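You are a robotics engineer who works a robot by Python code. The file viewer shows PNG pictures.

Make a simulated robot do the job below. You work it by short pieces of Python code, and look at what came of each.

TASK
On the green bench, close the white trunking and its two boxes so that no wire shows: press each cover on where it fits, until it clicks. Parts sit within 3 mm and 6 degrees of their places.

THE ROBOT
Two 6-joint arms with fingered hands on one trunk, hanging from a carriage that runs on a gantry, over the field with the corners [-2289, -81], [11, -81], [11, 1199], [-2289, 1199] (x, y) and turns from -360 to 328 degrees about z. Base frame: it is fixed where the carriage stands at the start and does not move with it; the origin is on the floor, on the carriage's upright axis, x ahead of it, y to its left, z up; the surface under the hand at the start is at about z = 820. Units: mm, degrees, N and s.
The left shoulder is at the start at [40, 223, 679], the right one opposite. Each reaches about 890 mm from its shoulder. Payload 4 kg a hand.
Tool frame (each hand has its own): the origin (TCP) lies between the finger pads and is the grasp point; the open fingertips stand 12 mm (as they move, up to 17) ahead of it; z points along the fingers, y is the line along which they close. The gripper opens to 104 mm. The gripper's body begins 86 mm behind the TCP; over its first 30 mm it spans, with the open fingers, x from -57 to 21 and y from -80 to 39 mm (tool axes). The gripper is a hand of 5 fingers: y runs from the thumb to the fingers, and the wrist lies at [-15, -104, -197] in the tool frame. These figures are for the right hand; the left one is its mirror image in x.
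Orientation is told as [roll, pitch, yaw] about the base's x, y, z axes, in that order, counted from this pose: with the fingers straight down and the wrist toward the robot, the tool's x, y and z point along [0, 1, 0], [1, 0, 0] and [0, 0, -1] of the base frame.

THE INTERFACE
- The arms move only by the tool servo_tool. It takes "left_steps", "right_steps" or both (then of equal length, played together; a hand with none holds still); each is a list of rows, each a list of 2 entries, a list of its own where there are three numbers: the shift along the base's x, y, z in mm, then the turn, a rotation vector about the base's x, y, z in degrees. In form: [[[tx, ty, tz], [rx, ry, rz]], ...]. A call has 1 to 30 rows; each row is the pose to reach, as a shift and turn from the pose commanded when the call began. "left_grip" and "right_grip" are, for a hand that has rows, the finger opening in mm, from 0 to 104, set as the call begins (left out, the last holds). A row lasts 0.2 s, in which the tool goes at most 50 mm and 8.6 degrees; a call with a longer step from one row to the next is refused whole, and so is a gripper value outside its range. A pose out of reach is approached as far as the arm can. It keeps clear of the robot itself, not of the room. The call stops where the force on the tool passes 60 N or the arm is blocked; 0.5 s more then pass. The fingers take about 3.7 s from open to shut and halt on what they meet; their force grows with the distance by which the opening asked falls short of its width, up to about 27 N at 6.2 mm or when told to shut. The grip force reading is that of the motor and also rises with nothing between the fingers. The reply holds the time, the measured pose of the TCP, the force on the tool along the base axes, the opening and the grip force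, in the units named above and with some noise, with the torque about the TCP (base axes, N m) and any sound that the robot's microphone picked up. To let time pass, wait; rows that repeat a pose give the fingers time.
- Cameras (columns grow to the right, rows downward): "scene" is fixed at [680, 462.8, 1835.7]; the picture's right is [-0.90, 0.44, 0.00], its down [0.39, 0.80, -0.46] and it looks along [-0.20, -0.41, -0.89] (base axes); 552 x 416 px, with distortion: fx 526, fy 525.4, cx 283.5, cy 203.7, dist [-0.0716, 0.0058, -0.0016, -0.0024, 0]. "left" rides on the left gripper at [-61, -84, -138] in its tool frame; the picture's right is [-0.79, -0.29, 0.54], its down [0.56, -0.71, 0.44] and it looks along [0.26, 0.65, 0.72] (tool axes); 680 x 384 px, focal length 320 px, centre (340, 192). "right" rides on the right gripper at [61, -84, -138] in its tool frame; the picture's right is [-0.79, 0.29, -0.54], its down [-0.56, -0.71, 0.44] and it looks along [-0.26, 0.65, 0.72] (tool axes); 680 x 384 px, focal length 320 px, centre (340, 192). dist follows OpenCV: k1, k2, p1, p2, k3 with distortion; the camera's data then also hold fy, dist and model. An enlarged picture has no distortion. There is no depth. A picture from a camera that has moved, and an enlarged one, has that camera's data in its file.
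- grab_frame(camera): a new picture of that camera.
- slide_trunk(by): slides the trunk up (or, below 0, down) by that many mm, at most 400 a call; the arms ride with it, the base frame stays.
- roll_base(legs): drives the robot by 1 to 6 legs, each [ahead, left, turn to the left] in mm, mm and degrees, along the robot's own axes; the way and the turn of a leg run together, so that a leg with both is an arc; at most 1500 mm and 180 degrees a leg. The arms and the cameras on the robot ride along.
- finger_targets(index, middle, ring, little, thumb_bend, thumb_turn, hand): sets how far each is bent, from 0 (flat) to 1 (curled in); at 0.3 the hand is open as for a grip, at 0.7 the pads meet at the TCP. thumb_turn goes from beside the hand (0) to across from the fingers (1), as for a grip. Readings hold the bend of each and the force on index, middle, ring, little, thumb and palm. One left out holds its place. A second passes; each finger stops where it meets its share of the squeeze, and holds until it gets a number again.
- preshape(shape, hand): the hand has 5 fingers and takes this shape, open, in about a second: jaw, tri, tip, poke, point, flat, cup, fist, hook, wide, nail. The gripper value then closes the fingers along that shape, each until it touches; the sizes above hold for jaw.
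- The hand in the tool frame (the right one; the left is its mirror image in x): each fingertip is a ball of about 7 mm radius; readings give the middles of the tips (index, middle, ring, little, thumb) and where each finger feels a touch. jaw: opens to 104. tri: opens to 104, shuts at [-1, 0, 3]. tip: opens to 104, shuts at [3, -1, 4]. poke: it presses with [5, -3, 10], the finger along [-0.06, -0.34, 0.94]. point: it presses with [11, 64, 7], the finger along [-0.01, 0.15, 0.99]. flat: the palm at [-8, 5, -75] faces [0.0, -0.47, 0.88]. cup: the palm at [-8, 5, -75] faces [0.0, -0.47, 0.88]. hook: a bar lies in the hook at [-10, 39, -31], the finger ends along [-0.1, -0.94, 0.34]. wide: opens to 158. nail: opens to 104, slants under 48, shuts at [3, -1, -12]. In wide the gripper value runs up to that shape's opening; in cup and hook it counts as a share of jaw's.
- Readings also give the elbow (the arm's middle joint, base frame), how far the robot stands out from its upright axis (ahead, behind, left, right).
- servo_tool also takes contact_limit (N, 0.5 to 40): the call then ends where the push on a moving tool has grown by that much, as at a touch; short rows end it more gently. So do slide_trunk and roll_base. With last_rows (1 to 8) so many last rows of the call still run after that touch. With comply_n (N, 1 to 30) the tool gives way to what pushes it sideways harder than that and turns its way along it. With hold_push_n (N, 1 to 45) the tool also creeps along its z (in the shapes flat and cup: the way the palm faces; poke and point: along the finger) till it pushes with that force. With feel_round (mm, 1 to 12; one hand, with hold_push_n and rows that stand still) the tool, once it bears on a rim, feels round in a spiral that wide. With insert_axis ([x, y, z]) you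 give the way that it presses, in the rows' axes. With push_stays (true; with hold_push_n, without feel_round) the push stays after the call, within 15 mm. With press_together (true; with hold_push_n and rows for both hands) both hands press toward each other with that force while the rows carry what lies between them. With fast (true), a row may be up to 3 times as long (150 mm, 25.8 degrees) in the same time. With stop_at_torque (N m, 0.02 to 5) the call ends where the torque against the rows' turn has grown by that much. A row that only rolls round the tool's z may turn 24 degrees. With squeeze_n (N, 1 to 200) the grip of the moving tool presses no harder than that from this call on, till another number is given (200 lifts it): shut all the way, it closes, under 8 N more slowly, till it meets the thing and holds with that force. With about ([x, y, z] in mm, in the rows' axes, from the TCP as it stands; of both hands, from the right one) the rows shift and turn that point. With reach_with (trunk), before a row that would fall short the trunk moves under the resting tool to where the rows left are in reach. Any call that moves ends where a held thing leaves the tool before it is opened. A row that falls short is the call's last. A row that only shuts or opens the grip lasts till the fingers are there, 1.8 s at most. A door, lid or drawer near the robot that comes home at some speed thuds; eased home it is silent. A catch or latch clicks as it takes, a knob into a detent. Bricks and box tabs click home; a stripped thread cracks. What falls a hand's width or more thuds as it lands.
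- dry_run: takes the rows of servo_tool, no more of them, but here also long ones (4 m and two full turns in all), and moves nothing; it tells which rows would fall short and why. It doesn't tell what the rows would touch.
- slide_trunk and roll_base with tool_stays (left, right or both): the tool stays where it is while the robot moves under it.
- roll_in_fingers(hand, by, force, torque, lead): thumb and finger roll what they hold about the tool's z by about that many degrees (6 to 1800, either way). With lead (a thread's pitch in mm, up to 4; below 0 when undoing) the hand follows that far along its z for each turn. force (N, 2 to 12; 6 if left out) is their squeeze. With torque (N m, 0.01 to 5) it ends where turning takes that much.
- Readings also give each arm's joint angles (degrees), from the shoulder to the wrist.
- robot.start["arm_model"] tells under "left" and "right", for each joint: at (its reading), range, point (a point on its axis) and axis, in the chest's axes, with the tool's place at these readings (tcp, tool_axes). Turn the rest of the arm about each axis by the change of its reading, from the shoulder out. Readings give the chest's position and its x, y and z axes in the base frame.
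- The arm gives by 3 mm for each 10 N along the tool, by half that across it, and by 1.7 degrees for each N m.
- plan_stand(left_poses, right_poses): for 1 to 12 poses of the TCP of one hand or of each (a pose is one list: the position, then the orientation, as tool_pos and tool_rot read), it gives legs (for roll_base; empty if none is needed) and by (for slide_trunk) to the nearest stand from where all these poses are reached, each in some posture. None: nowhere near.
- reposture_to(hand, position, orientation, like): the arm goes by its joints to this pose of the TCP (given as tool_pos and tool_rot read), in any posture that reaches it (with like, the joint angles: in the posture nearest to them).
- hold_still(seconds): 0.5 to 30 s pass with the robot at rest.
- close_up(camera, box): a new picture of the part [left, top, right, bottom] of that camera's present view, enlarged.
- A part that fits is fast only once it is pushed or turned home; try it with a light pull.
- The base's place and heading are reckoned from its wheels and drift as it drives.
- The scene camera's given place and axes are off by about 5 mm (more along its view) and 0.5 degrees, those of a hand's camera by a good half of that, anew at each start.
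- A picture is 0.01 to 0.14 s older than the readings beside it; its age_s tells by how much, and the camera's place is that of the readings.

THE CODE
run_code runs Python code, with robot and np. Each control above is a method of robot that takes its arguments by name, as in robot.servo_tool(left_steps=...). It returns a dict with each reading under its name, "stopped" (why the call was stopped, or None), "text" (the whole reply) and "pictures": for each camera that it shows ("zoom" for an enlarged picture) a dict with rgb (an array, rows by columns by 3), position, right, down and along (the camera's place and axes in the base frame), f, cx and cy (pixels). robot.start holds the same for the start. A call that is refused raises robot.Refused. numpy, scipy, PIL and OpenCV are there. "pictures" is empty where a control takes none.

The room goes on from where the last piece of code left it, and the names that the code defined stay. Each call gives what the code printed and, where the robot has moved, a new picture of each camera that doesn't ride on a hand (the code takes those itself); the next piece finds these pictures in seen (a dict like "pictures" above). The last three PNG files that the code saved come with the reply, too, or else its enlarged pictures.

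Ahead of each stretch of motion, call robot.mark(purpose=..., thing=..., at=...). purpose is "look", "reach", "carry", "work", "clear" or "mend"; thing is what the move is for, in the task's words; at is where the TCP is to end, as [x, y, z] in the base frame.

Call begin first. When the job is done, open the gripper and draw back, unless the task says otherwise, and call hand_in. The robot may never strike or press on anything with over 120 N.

Request:
begin()

```text
The code runs in /workdir/runs/start0.
t: 0.0
left_tool_pos: [371.4, 563.6, 876.9]
left_tool_rot: [-0.1, 0.0, 0.1]
left_wrist_force: [-0.1, 0.4, 0.6]
left_wrist_torque: [0.05, -0.03, -0.06]
left_opening: 103.6
left_grasp_force: 0.1
left_shape: jaw
left_bend: [0.3, 0.3, 0.3, 0.3, 0.3, 0.98]
left_finger forces: [0.0, 0.0, 0.0, 0.0, 0.0, 0.0]
left_fingertips: [[-10.7, 58.0, 3.1], [10.7, 59.4, 3.5], [30.9, 59.3, -0.1], [54.7, 55.1, -17.9], [0.3, -59.6, 2.5]]
left_joint angles: [11.8, 128.5, 0.0, 59.1, -45.2, 85.6, 156.3]
left_elbow: [25.3, 491.8, 896.1]
right_tool_pos: [499.3, -141.5, 1033.4]
right_tool_rot: [0.0, 0.1, 0.0]
right_wrist_force: [0.0, -0.3, 0.0]
right_wrist_torque: [0.02, 0.02, 0.0]
right_opening: 103.7
right_grasp_force: 0.0
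right_shape: jaw
right_bend: [0.3, 0.3, 0.3, 0.3, 0.3, 0.98]
right_finger forces: [0.0, 0.1, 0.0, 0.0, 0.0, 0.0]
right_fingertips: [[10.9, 57.9, 3.4], [-9.7, 58.8, 4.2], [-31.4, 60.1, -0.8], [-55.0, 55.3, -18.7], [0.0, -58.9, 1.7]]
right_joint angles: [143.1, -11.2, 0.0, 9.4, 3.4, -115.2, 12.3]
right_elbow: [219.5, -157.9, 968.1]
trunk travel left (down, up): [-12.0, 788.0]
robot x, y, heading: [1.2, -4.0, 0.1]
stands out: [575.0, 94.0, 681.0, 288.0]
chest position: [-1.0, -0.0, 680.4]
chest axes: [[1.0, 0.0, 0.0], [0.0, 1.0, 0.0], [0.0, 0.0, 1.0]]
at 0 s; pictures: scene
```

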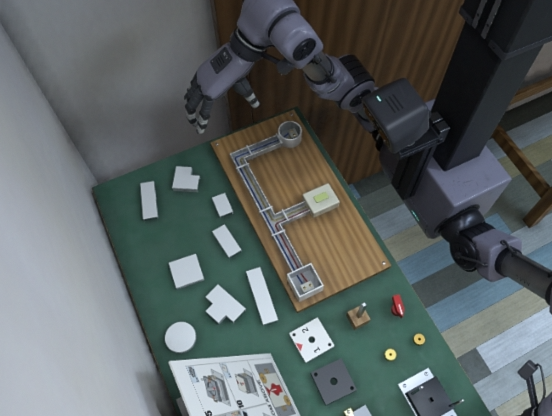

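```python
print(robot.start.keys())
print(robot.start['pictures'].keys())
from PIL import Image
import cv2
def save(p,n,s=1):
    im=Image.fromarray(p['rgb'])
    if s!=1: im=im.resize((int(im.width*s),int(im.height*s)),Image.LANCZOS)
    im.save(n)
p=robot.grab_frame(camera='scene')['pictures']['scene']
print({k:v for k,v in p.items() if k!='rgb'})
save(p,'scene.png',2)
z=robot.close_up(camera='scene',box=[190,90,410,320])['pictures']['zoom']
print({k:v for k,v in z.items() if k!='rgb'},z['rgb'].shape)
save(z,'z1.png')
z2=robot.close_up(camera='scene',box=[110,150,310,370])['pictures']['zoom']
save(z2,'z2.png')
print(robot.start['arm_model'])
```

```text
dict_keys(['stopped', 'text', 't', 'left_tool_pos', 'left_tool_rot', 'left_wrist_force', 'left_wrist_torque', 'left_opening', 'left_grasp_force', 'left_shape', 'left_bend', 'left_finger forces', 'left_fingertips', 'left_joint angles', 'left_elbow', 'right_tool_pos', 'right_tool_rot', 'right_wrist_force', 'right_wrist_torque', 'right_opening', 'right_grasp_force', 'right_shape', 'right_bend', 'right_finger forces', 'right_fingertips', 'right_joint angles', 'right_elbow', 'trunk travel left (down, up)', 'robot x, y, heading', 'stands out', 'chest position', 'chest axes', 'pictures', 'arm_model'])
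dict_keys(['scene', 'right', 'left'])
{'position': array([ 680. ,  462.8, 1835.7]), 'right': array([-0.8964,  0.4433,  0.    ]), 'down': array([ 0.3938,  0.7962, -0.4593]), 'along': array([-0.2036, -0.4117, -0.8883]), 'f': 526.0, 'cx': 283.5, 'cy': 203.7, 'fy': 525.4, 'dist': array([-0.0716,  0.0058, -0.0016, -0.0024,  0.    ]), 'model': 'radial', 'age_s': 0.05}
{'position': array([ 680. ,  462.8, 1835.7]), 'right': array([-0.8964,  0.4433,  0.    ]), 'down': array([ 0.3938,  0.7962, -0.4593]), 'along': array([-0.2036, -0.4117, -0.8883]), 'f': 944.8, 'cx': 245.4, 'cy': 205.9, 'age_s': 0.05} (417, 552, 3)
{'left': {'at': [11.76, 128.53, 0.0, 59.14, -45.23, 85.59, 156.25], 'range': [[-66.0, 170.0], [-23.0, 147.0], [0.0, 0.0], [2.0, 144.0], [-164.0, 164.0], [-115.0, 115.0], [-172.0, 172.0]], 'point': [[40.0, 152.4, 0.0], [40.0, 223.0, 0.0], [26.9, 303.8, 63.0], [25.9, 492.2, 216.0], [84.0, 552.2, 276.9], [267.0, 579.2, 394.5], [300.1, 579.2, 350.6]], 'axis': [[0.0, -1.0, 0.0], [0.979, 0.0, 0.2039], [0.0, 0.0, 0.0], [0.1595, 0.6229, -0.7659], [-0.7753, -0.4013, -0.4878], [-0.3216, 0.9154, -0.242], [-0.6017, -0.0002, 0.7987]], 'slides': [False, False, False, False, False, False, False], 'tcp': [371.4, 564.3, 197.3], 'tool_axes': [[0.0001, 1.0, 0.0003], [1.0, -0.0001, -0.0002], [-0.0002, 0.0003, -1.0]]}, 'right': {'at': [143.12, -11.25, 0.0, 9.37, 3.43, -115.17, 12.27], 'range': [[-66.0, 170.0], [-23.0, 147.0], [0.0, 0.0], [2.0, 144.0], [-164.0, 164.0], [-115.0, 115.0], [-172.0, 172.0]], 'point': [[40.0, -152.3, 0.0], [40.0, -223.0, 0.0], [100.7, -202.9, 81.0], [218.3, -155.9, 288.2], [289.6, -135.9, 360.3], [394.8, -156.6, 551.4], [427.9, -156.6, 507.5]], 'axis': [[0.0, -1.0, 0.0], [0.7999, 0.0, -0.6001], [0.0, 0.0, 0.0], [0.117, -0.9808, 0.156], [0.4505, 0.1924, 0.8718], [0.1697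, -0.9771, 0.128], [0.6017, -0.0001, -0.7987]], 'slides': [False, False, False, False, False, False, False], 'tcp': [499.3, -141.6, 354.1], 'tool_axes': [[0.0001, 1.0, -0.0001], [1.0, -0.0001, -0.0001], [-0.0001, -0.0001, -1.0]]}}
at 0 s; pictures: scene.png, z1.png, z2.png
```

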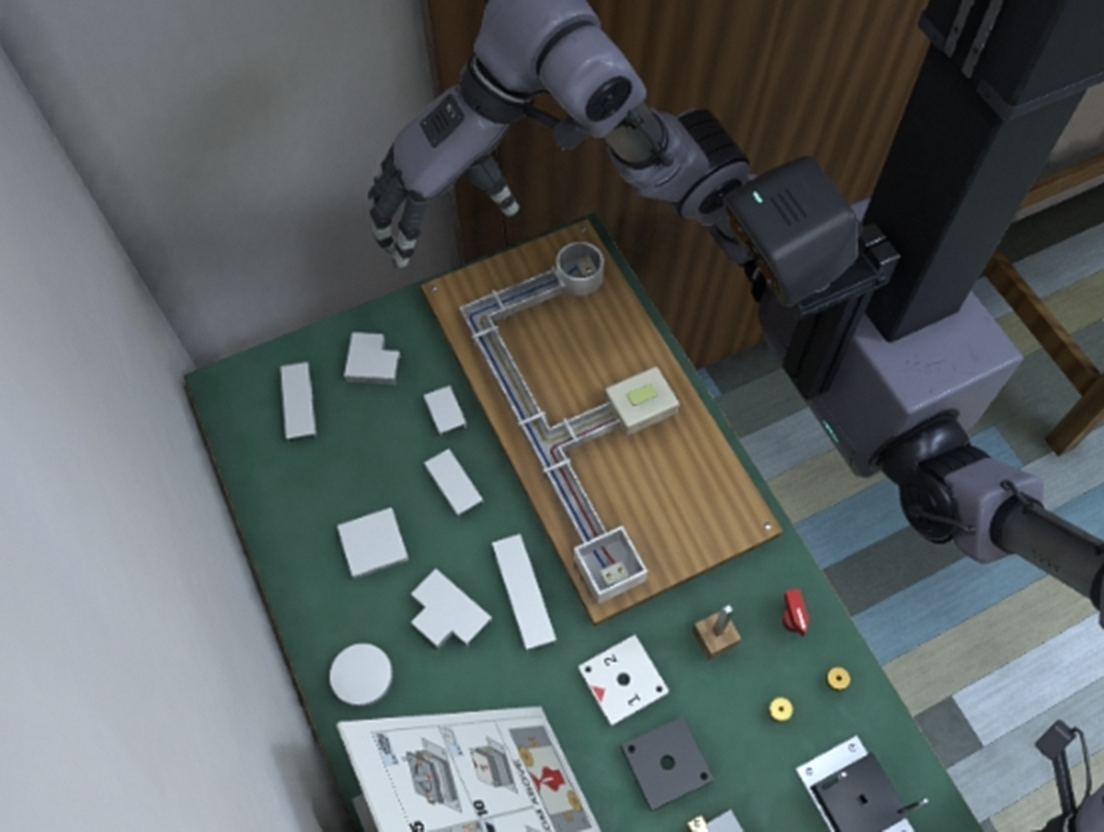

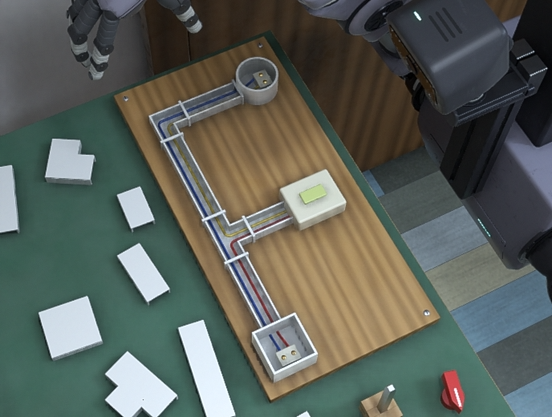

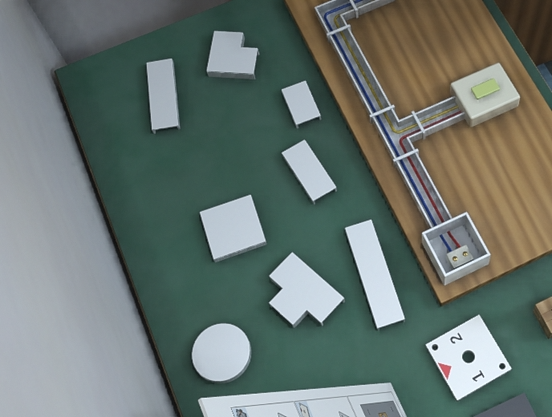

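```python
for c in ['left','right']:
    p=robot.grab_frame(camera=c)['pictures'][c]
    print({k:v for k,v in p.items() if k!='rgb'})
    save(p,c+'.png',1.5)
z=robot.close_up(camera='scene',box=[220,110,320,185])['pictures']['zoom']
save(z,'z1.png',2)
print({k:v for k,v in z.items() if k!='rgb'},z['rgb'].shape)
```

```text
{'position': array([ 286.6,  503.7, 1013.4]), 'right': array([-0.2889, -0.7892, -0.542 ]), 'down': array([-0.706 ,  0.558 , -0.4361]), 'along': array([ 0.6466,  0.2567, -0.7184]), 'f': 320.4, 'cx': 340.0, 'cy': 192.0, 'age_s': 0.037}
{'position': array([ 415.3,  -80.9, 1170.3]), 'right': array([ 0.2891, -0.7887,  0.5426]), 'down': array([-0.7061, -0.5583, -0.4354]), 'along': array([ 0.6465, -0.2572, -0.7183]), 'f': 320.4, 'cx': 340.0, 'cy': 192.0, 'age_s': 0.035}
{'position': array([ 680. ,  462.8, 1835.7]), 'right': array([-0.8964,  0.4433,  0.    ]), 'down': array([ 0.3938,  0.7962, -0.4593]), 'along': array([-0.2036, -0.4117, -0.8883]), 'f': 2897.0, 'cx': 349.9, 'cy': 518.8, 'age_s': 0.05} (417, 552, 3)
at 0 s; pictures: left.png, right.png, z1.png
```

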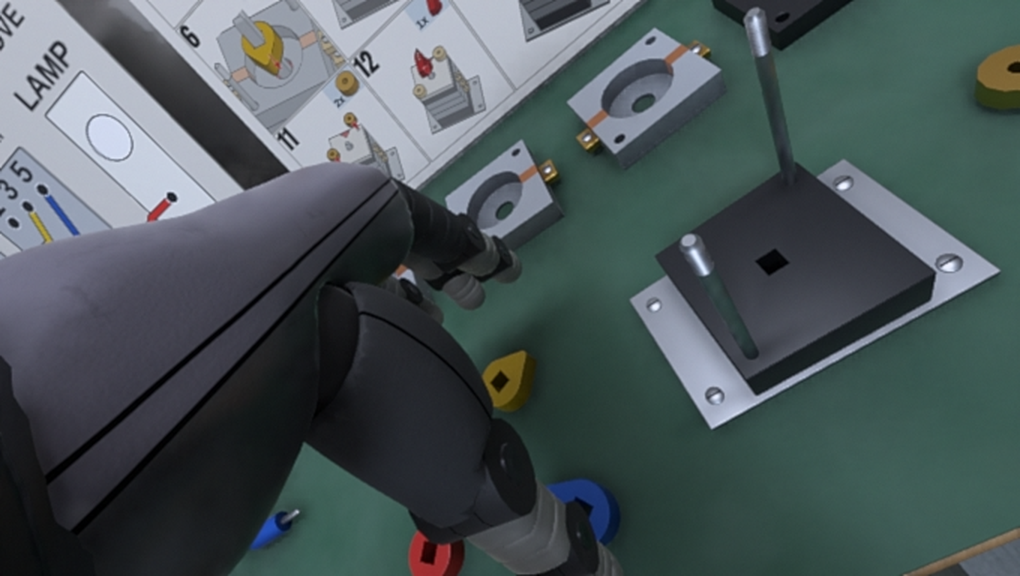

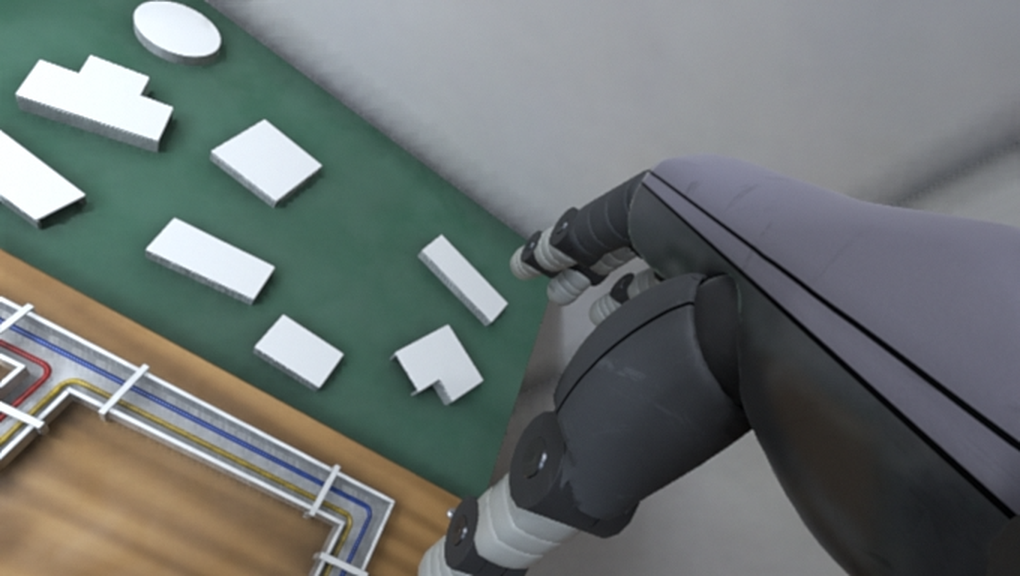

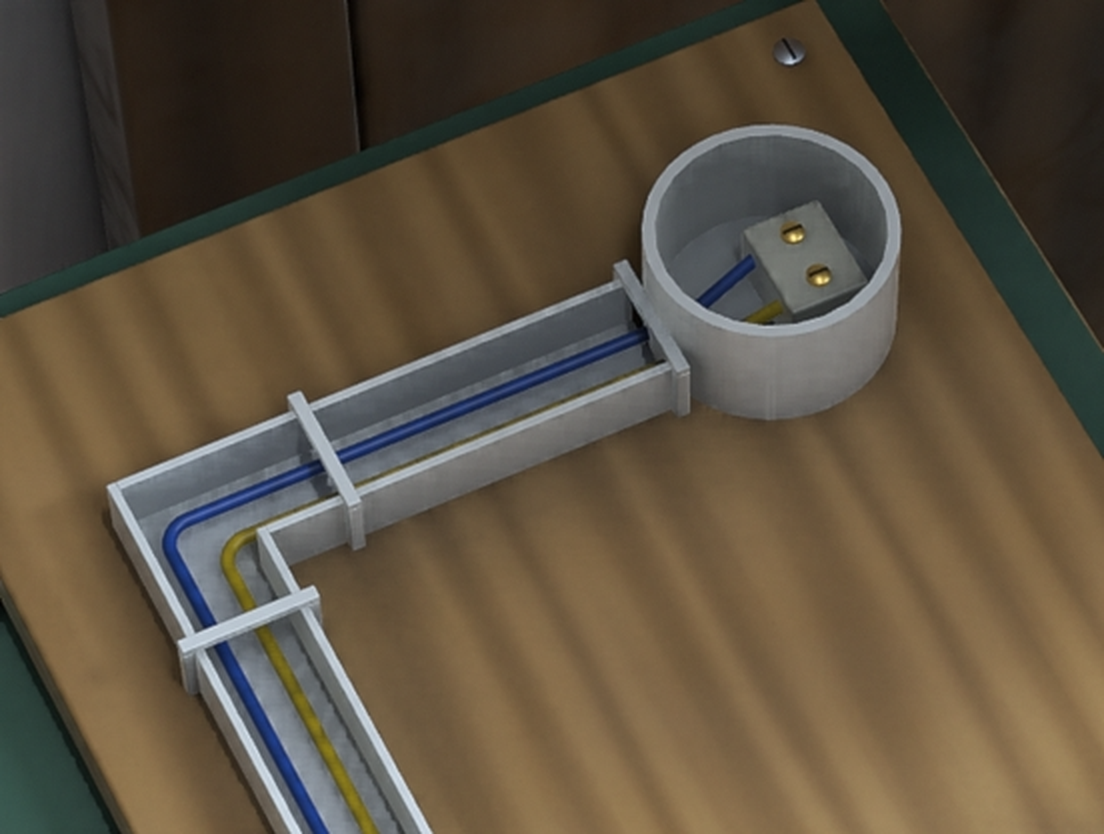

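```python
Z={}
def zoom(cam,box,name,s=2):
    z=robot.close_up(camera=cam,box=list(box))['pictures']['zoom']
    Z[name]=z
    save(z,name+'.png',s)
    return z
Z['sA']=z
zoom('scene',[245,170,345,245],'sB')
zoom('scene',[255,230,355,305],'sC')
zoom('scene',[130,155,230,230],'sD')
for n in Z: print(n,Z[n]['f'],Z[n]['cx'],Z[n]['cy'],Z[n]['rgb'].shape)
```

```text
sA 2897.0 349.9 518.8 (417, 552, 3)
sB 2897.0 212.3 187.4 (417, 552, 3)
sC 2887.1 156.8 -143.8 (417, 552, 3)
sD 2884.7 845.2 270.0 (417, 552, 3)
at 0 s; pictures: sB.png, sC.png, sD.png
```

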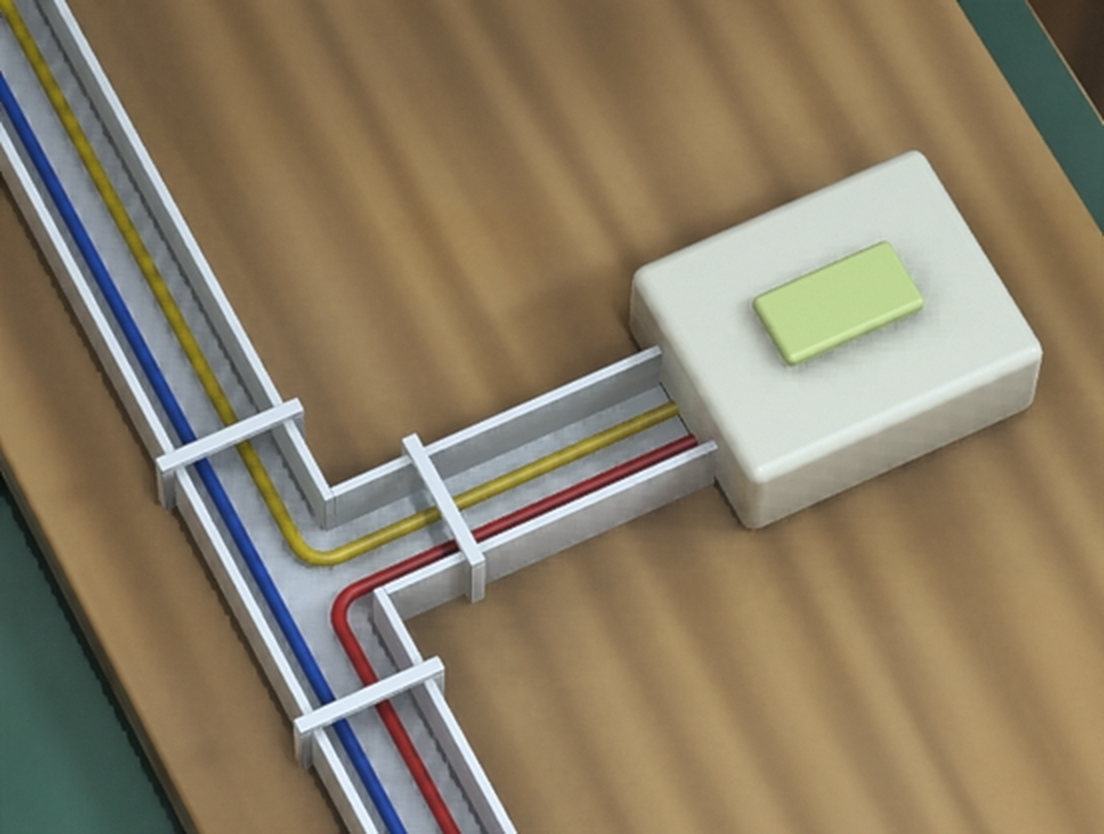

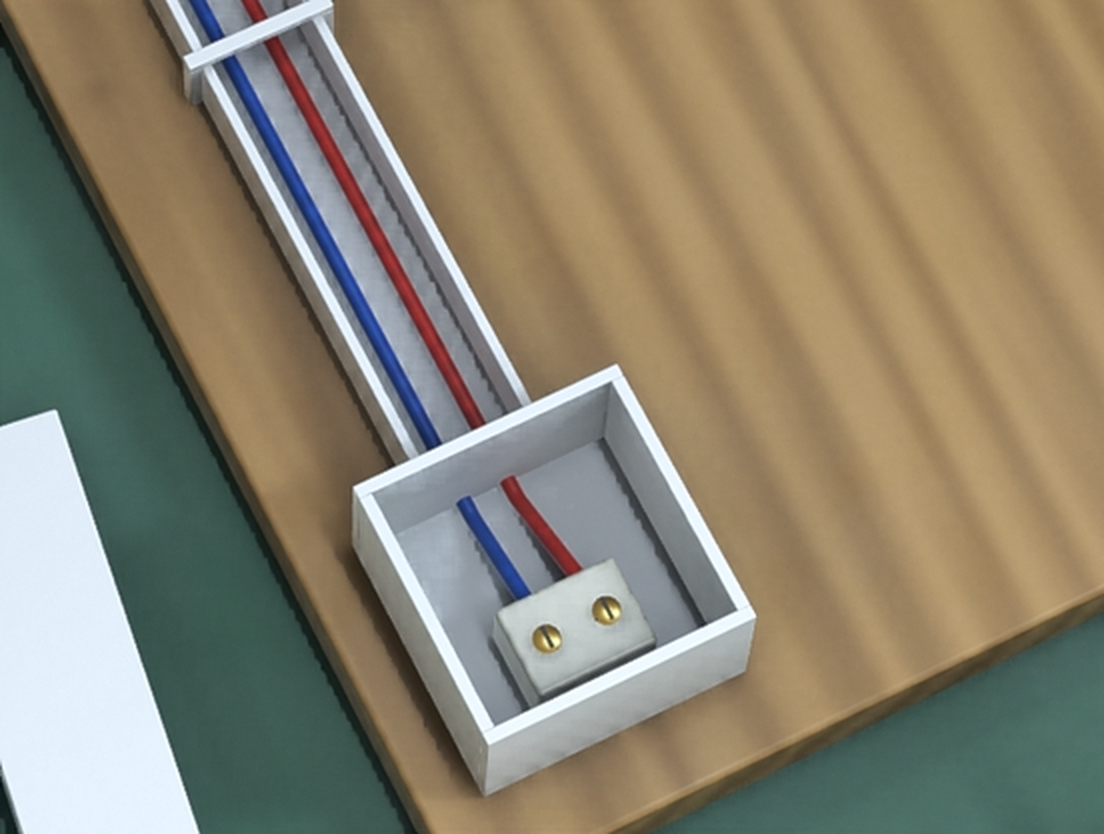

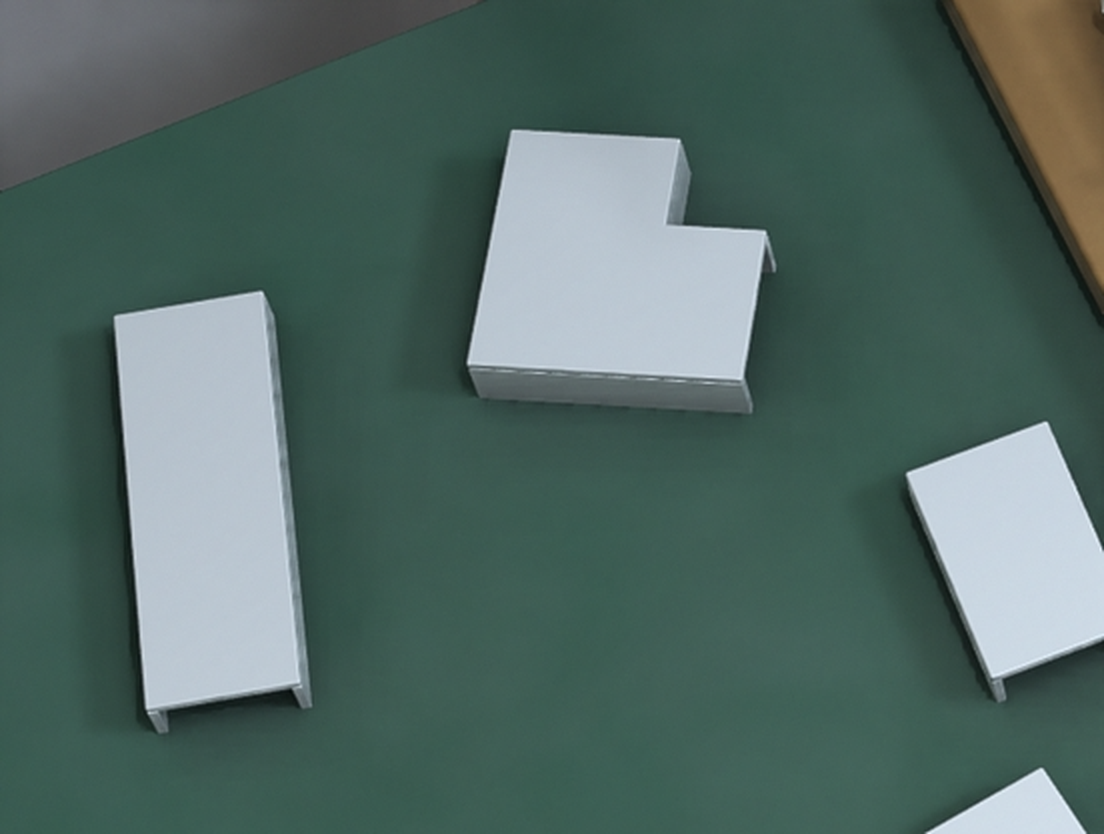

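```python
zoom('scene',[170,188,270,263],'sE')
zoom('scene',[155,250,255,325],'sF')
zoom('scene',[195,260,295,335],'sG')
```

```text
at 0 s; pictures: sE.png, sF.png, sG.png
```

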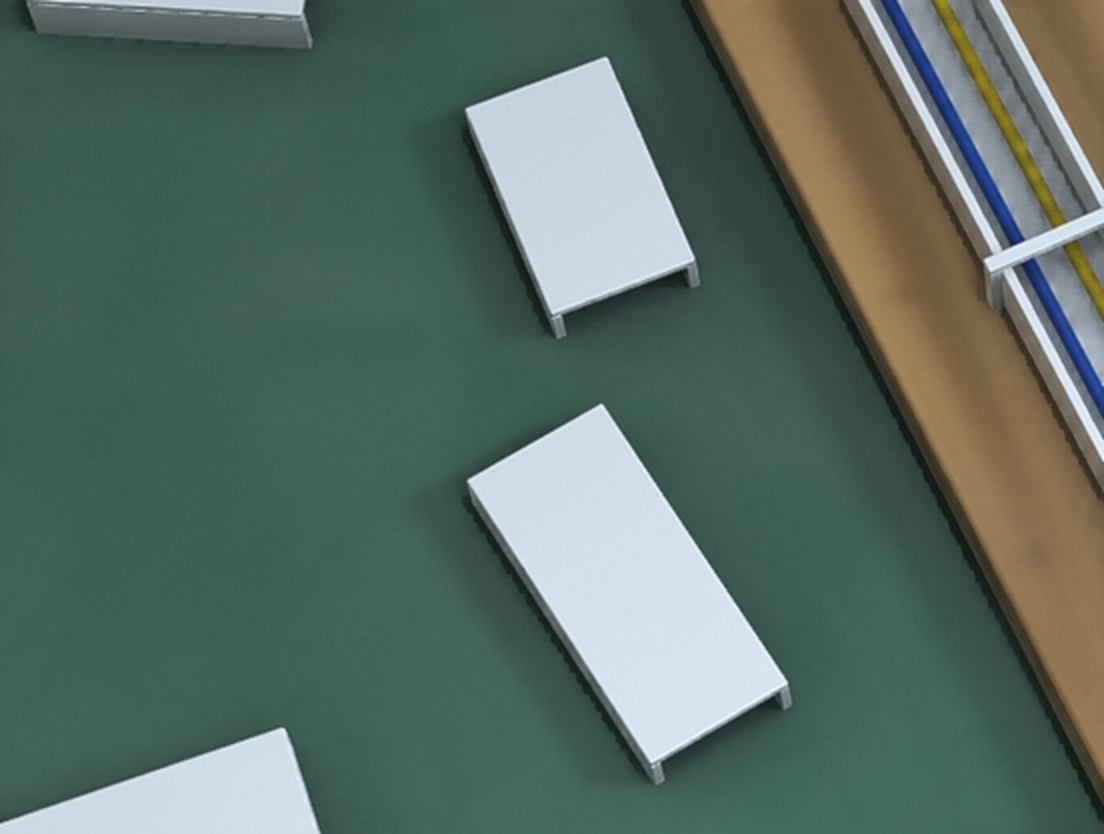

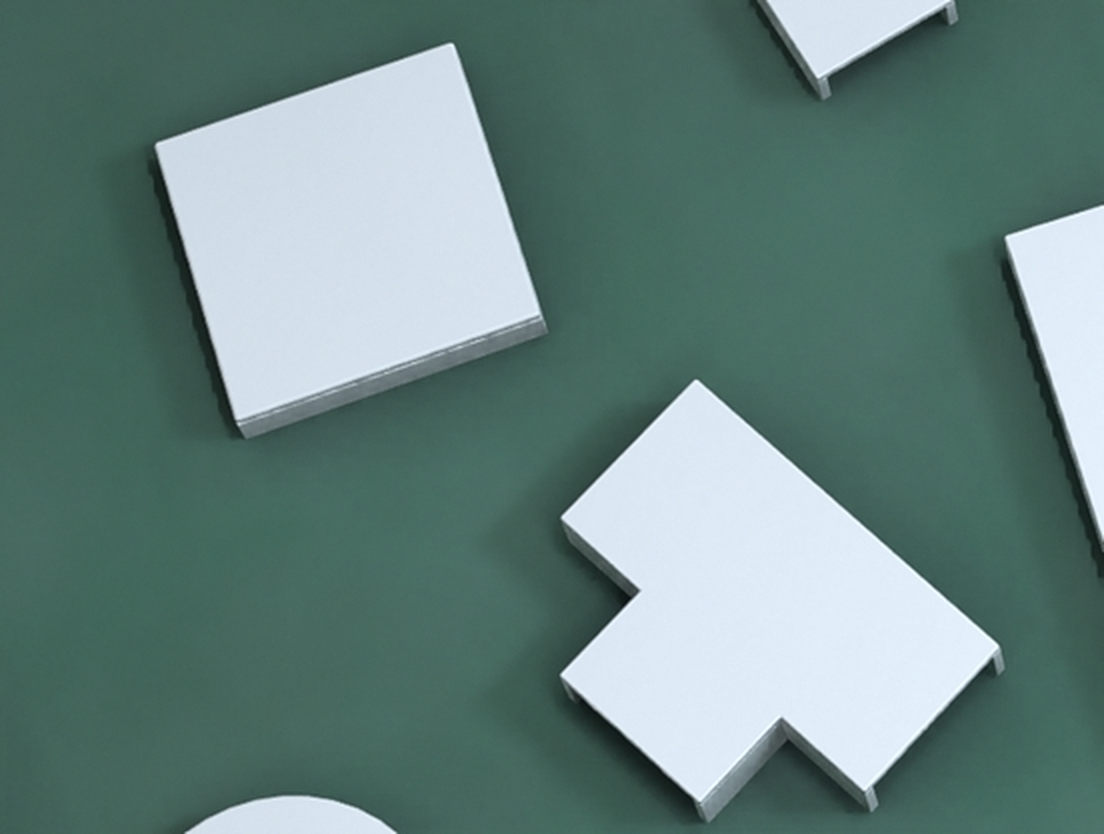

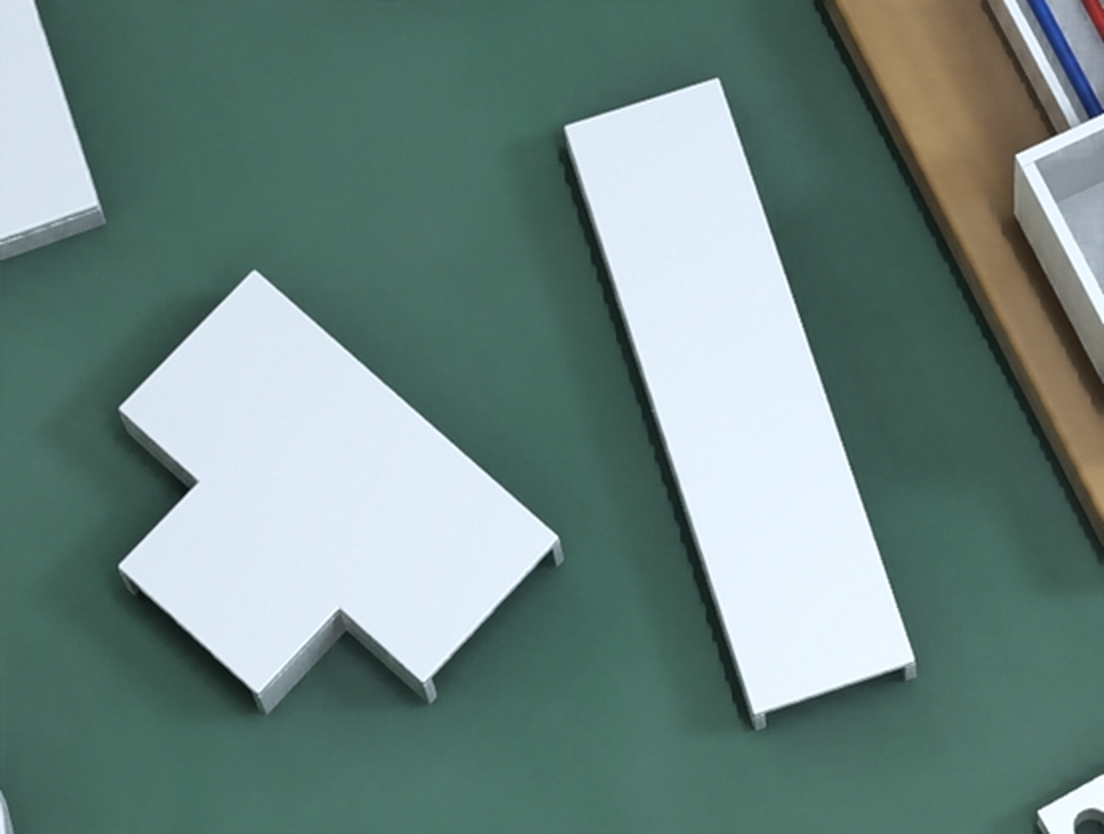

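```python
zoom('scene',[135,295,235,370],'sH')
zoom('right',[0,0,240,160],'rA')
zoom('right',[0,190,300,384],'rB')
```

```text
at 0 s; pictures: sH.png, rA.png, rB.png
```

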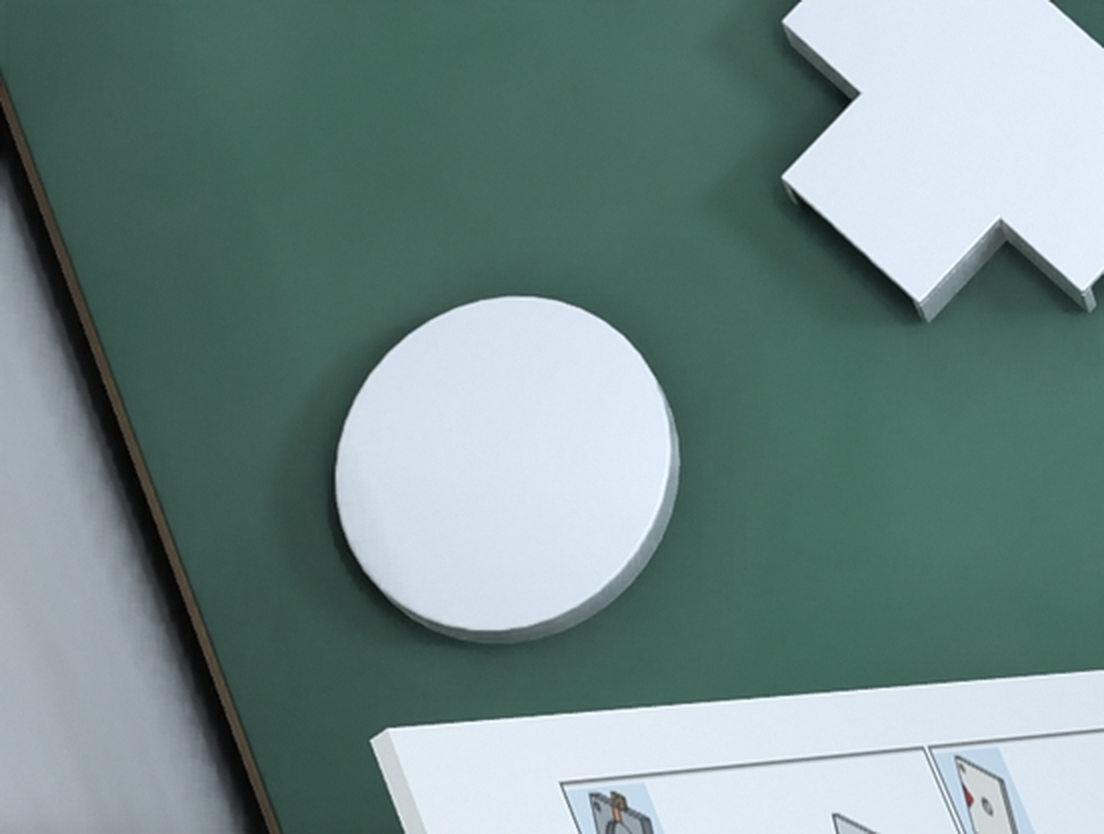

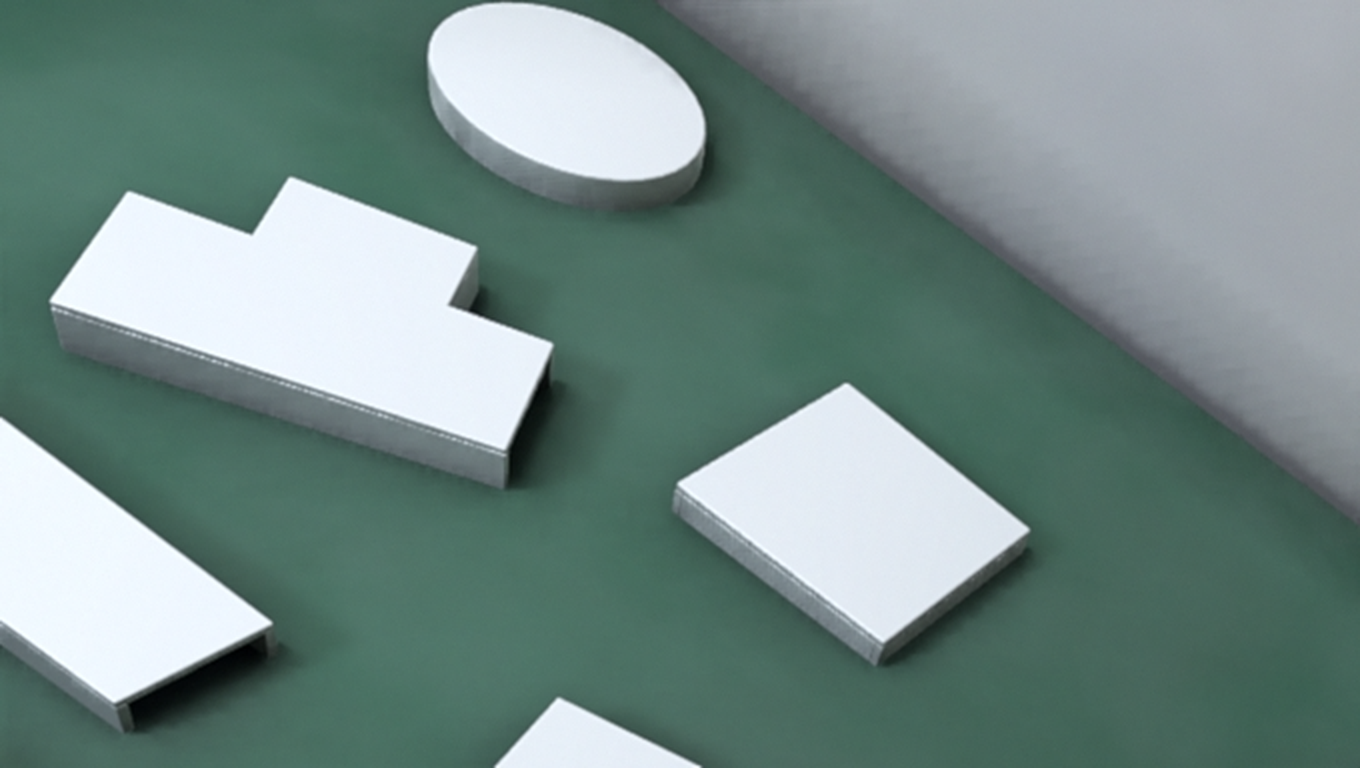

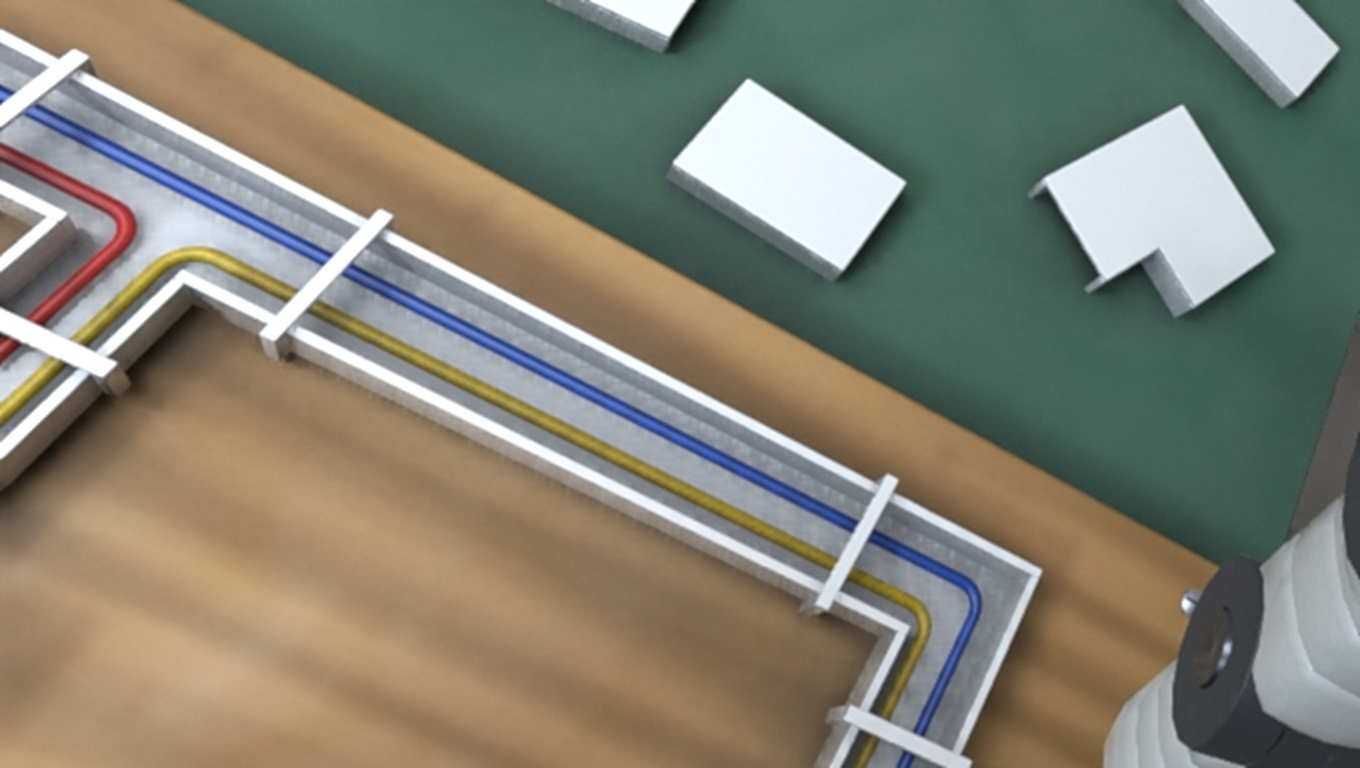

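```python
np.set_printoptions(precision=1,suppress=True,linewidth=160)
def ray(p,u,v,s=2):
    u=u/s;v=v/s
    d=np.array(p['along'])+np.array(p['right'])*(u-p['cx'])/p['f']+np.array(p['down'])*(v-p['cy'])/p['f']
    return np.array(p['position'],float),d/np.linalg.norm(d)
def onz(p,u,v,z,s=2):
    o,d=ray(p,u,v,s); return o+d*(z-o[2])/d[2]
def proj(p,X,s=2):
    X=np.atleast_2d(X)-p['position']
    w=X@p['along']
    return np.stack([(X@p['right']/w*p['f']+p['cx'])*s,(X@p['down']/w*p['f']+p['cy'])*s],-1)
def tri(*obs):
    A=np.zeros((3,3));b=np.zeros(3);R=[]
    for n,u,v in obs:
        o,d=ray(Z[n],u,v);M=np.eye(3)-np.outer(d,d);A+=M;b+=M@o;R.append((o,M))
    X=np.linalg.solve(A,b)
    return X,np.array([np.linalg.norm(M@(X-o)) for o,M in R])
pairs={
'T1':[('sF',696,379),('rA',508,450)],
'T2':[('sF',561,518),('rA',554,343)],
'T3':[('sF',639,591),('rA',449,304)],
'T4':[('sF',560,677),('rA',478,246)],
'T5':[('sF',699,802),('rA',290,177)],
'T6':[('sF',781,718),('rA',252,235)],
'T7':[('sF',866,791),('rA',128,191)],
'T8':[('sF',1000,648),('rA',50,301)],
'S1':[('sF',155,144),('rA',1030,530)],
'S2':[('sF',453,42),('rA',883,643)],
'S3':[('sF',541,315),('rA',677,484)],
'S4':[('sF',237,421),('rA',847,382)],
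'a1':[('sE',466,109),('rB',907,183)],
'a2':[('sE',607,57),('rB',841,271)],
'a3':[('sE',695,259),('rB',672,164)],
'a4':[('sE',552,315),('rB',749,79)],
'L1':[('sD',511,130),('rB',1275,251)],
'L2':[('sD',680,139),('rB',1195,306)],
'L3':[('sD',667,224),('rB',1159,248)],
'L4':[('sD',766,231),('rB',1101,282)],
'L5':[('sD',744,379),('rB',1044,180)],
'L6':[('sD',468,364),('rB',1184,105)],
'corner_out':[('sA',108,487),('rB',1042,571)],
'br_L_out':[('sA',179,643),('rB',899,479)],
'br_T_out':[('sB',156,458),('rB',394,215)],
'br_T2_out':[('sB',294,718),('rB',91,57)],
}
for k,v in pairs.items(): print(k,*tri(*v))
```

```text
T1 [648.2  96.1 817.6] [1.4 1.4]
T2 [680.7 109.9 818.9] [1.4 1.4]
T3 [672.9 129.2 819.2] [1. 1.]
T4 [692.  137.5 819.5] [1.2 1.2]
T5 [677.9 170.  819.7] [0.5 0.5]
T6 [658.8 162.4 819.2] [0.5 0.5]
T7 [650.3 181.5 819.6] [0.3 0.3]
T8 [617.9 168.2 818.5] [0. 0.]
S1 [722.4   5.2 814.2] [3. 3.]
S2 [663.9  10.9 812.6] [2.5 2.5]
S3 [669.4  70.  813.7] [1.9 1.9]
S4 [727.7  64.3 815.4] [2.4 2.4]
a1 [ 581.5 -101.2  806.5] [3.7 3.7]
a2 [ 550.7 -100.   804.2] [2.8 2.8]
a3 [553.  -47.8 806.8] [1.8 1.8]
a4 [584.  -49.1 808.2] [2.7 2.7]
L1 [ 624.1 -212.3  812.9] [6.2 6.2]
L2 [ 593.4 -195.6  810. ] [5.5 5.5]
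L3 [ 603.6 -176.7  811. ] [5.3 5.3]
L4 [ 585.4 -166.3  808.3] [4.1 4.1]
L5 [ 603.1 -134.8  810.8] [4.5 4.5]
L6 [ 652.2 -162.2  814.3] [5.6 5.6]
corner_out [ 501.9 -184.4  816.4] [4.6 4.6]
br_L_out [ 504.7 -139.1  821. ] [3.6 3.6]
br_T_out [504.5 -11.  828.8] [0.6 0.6]
br_T2_out [504.2  52.4 832. ] [0.4 0.4]
at 0 s; pictures: none, as the robot has not moved
```

```python
from scipy.optimize import least_squares
from scipy.spatial.transform import Rotation as Ro
def rv(v): return Ro.from_rotvec(np.radians(v)).as_matrix()
def R2(a):
    a=np.radians(a);return np.array([[np.cos(a),-np.sin(a)],[np.sin(a),np.cos(a)]])
for n,pts,z in [('sD',[(114,316),(263,291),(299,684),(146,710)],815),('sE',[(467,481),(602,404),(788,683),(652,764)],815),('sG',[(565,127),(718,78),(914,660),(752,713)],815),('sH',[(504,463),(336,480),(671,445)],815),
 ('sA',[(108,487),(268,532),(288,396),(300,392),(360,500),(348,504),(614,265),(625,261),(690,369),(678,373),(179,643),(185,652),(319,595),(313,586)],832),
 ('sA',[(771,229),(642,229),(901,229)],850),
 ('sB',[(156,458),(162,470),(303,410),(297,398),(403,438),(415,434),(484,560),(472,565),(294,718),(301,732),(444,669),(437,657),(332,488),(385,593),(658,346),(716,447)],832),
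 ('sB',[(634,270),(918,150),(1043,350),(756,484)],845),
 ('sC',[(353,487),(617,365),(756,616),(486,742)],850)]:
    print(n,z);print(np.array([onz(Z[n],u,v,z)[:2] for u,v in pts]).T)
sp=robot.start['pictures']['scene']
def und(u,v):
    K=np.array([[sp['f'],0,sp['cx']],[0,sp['fy'],sp['cy']],[0,0,1]])
    q=cv2.undistortPoints(np.array([[[u,v]]],float),K,sp['dist'])[0,0]
    return q[0]*sp['f']+sp['cx'],q[1]*sp['f']+sp['cy']
for u,v,z in [(355,185,0),(385,172,0),(93,187,808),(297,107,808),(485,412,808),(170,358,808),(271,354,808)]:
    print(u,v,onz(sp,*und(u,v),z,1))
```

```text
sD 815
[[ 710.5  681.4  705.4  734.3]
 [-198.2 -190.3 -103.  -110.9]]
sE 815
[[611.6 581.7 573.2 603. ]
 [-18.  -21.5  47.9  51.6]]
sG 815
[[584.2 554.5 569.9 600. ]
 [ 96.2 100.1 215.4 211.2]]
sH 815
[[755.2 783.1 727.3]
 [162.8 152.4 173. ]]
sA 832
[[ 502.4  477.5  460.1  457.4  457.4  460.   385.3  382.8  382.6  385.2  504.5  504.3  474.4  474.6]
 [-170.1 -145.7 -174.1 -173.9 -144.4 -144.6 -173.6 -173.5 -143.2 -143.4 -129.5 -127.1 -127.3 -129.8]]
sA 850
[[ 357.6  381.5  333.6]
 [-155.9 -167.7 -144. ]]
sB 832
[[504.6 504.7 474.6 474.5 459.8 457.4 457.5 460.  504.5 504.6 474.5 474.6 476.9 477.6 406.2 406.3]
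 [ -9.2  -6.3  -6.   -8.8   8.1   8.4  38.5  38.4  52.2  55.4  55.7  52.8  11.7  36.4  12.2  36.8]]
sB 845
[[406.3 344.  343.6 406.7]
 [  1.1   2.   51.7  52.7]]
sC 850
[[517.2 463.8 463.7 517.3]
 [149.6 149.9 202.9 202.2]]
355 185 [ -35.3 -336.5    0. ]
385 172 [-175.7 -335.     0. ]
93 187 [ 810.2 -241.4  808. ]
297 107 [ 297.2 -236.8  808. ]
485 412 [301.3 546.2 808. ]
170 358 [788.6 190.1 808. ]
271 354 [610.7 268.7 808. ]
at 0 s; pictures: none, as the robot has not moved
```

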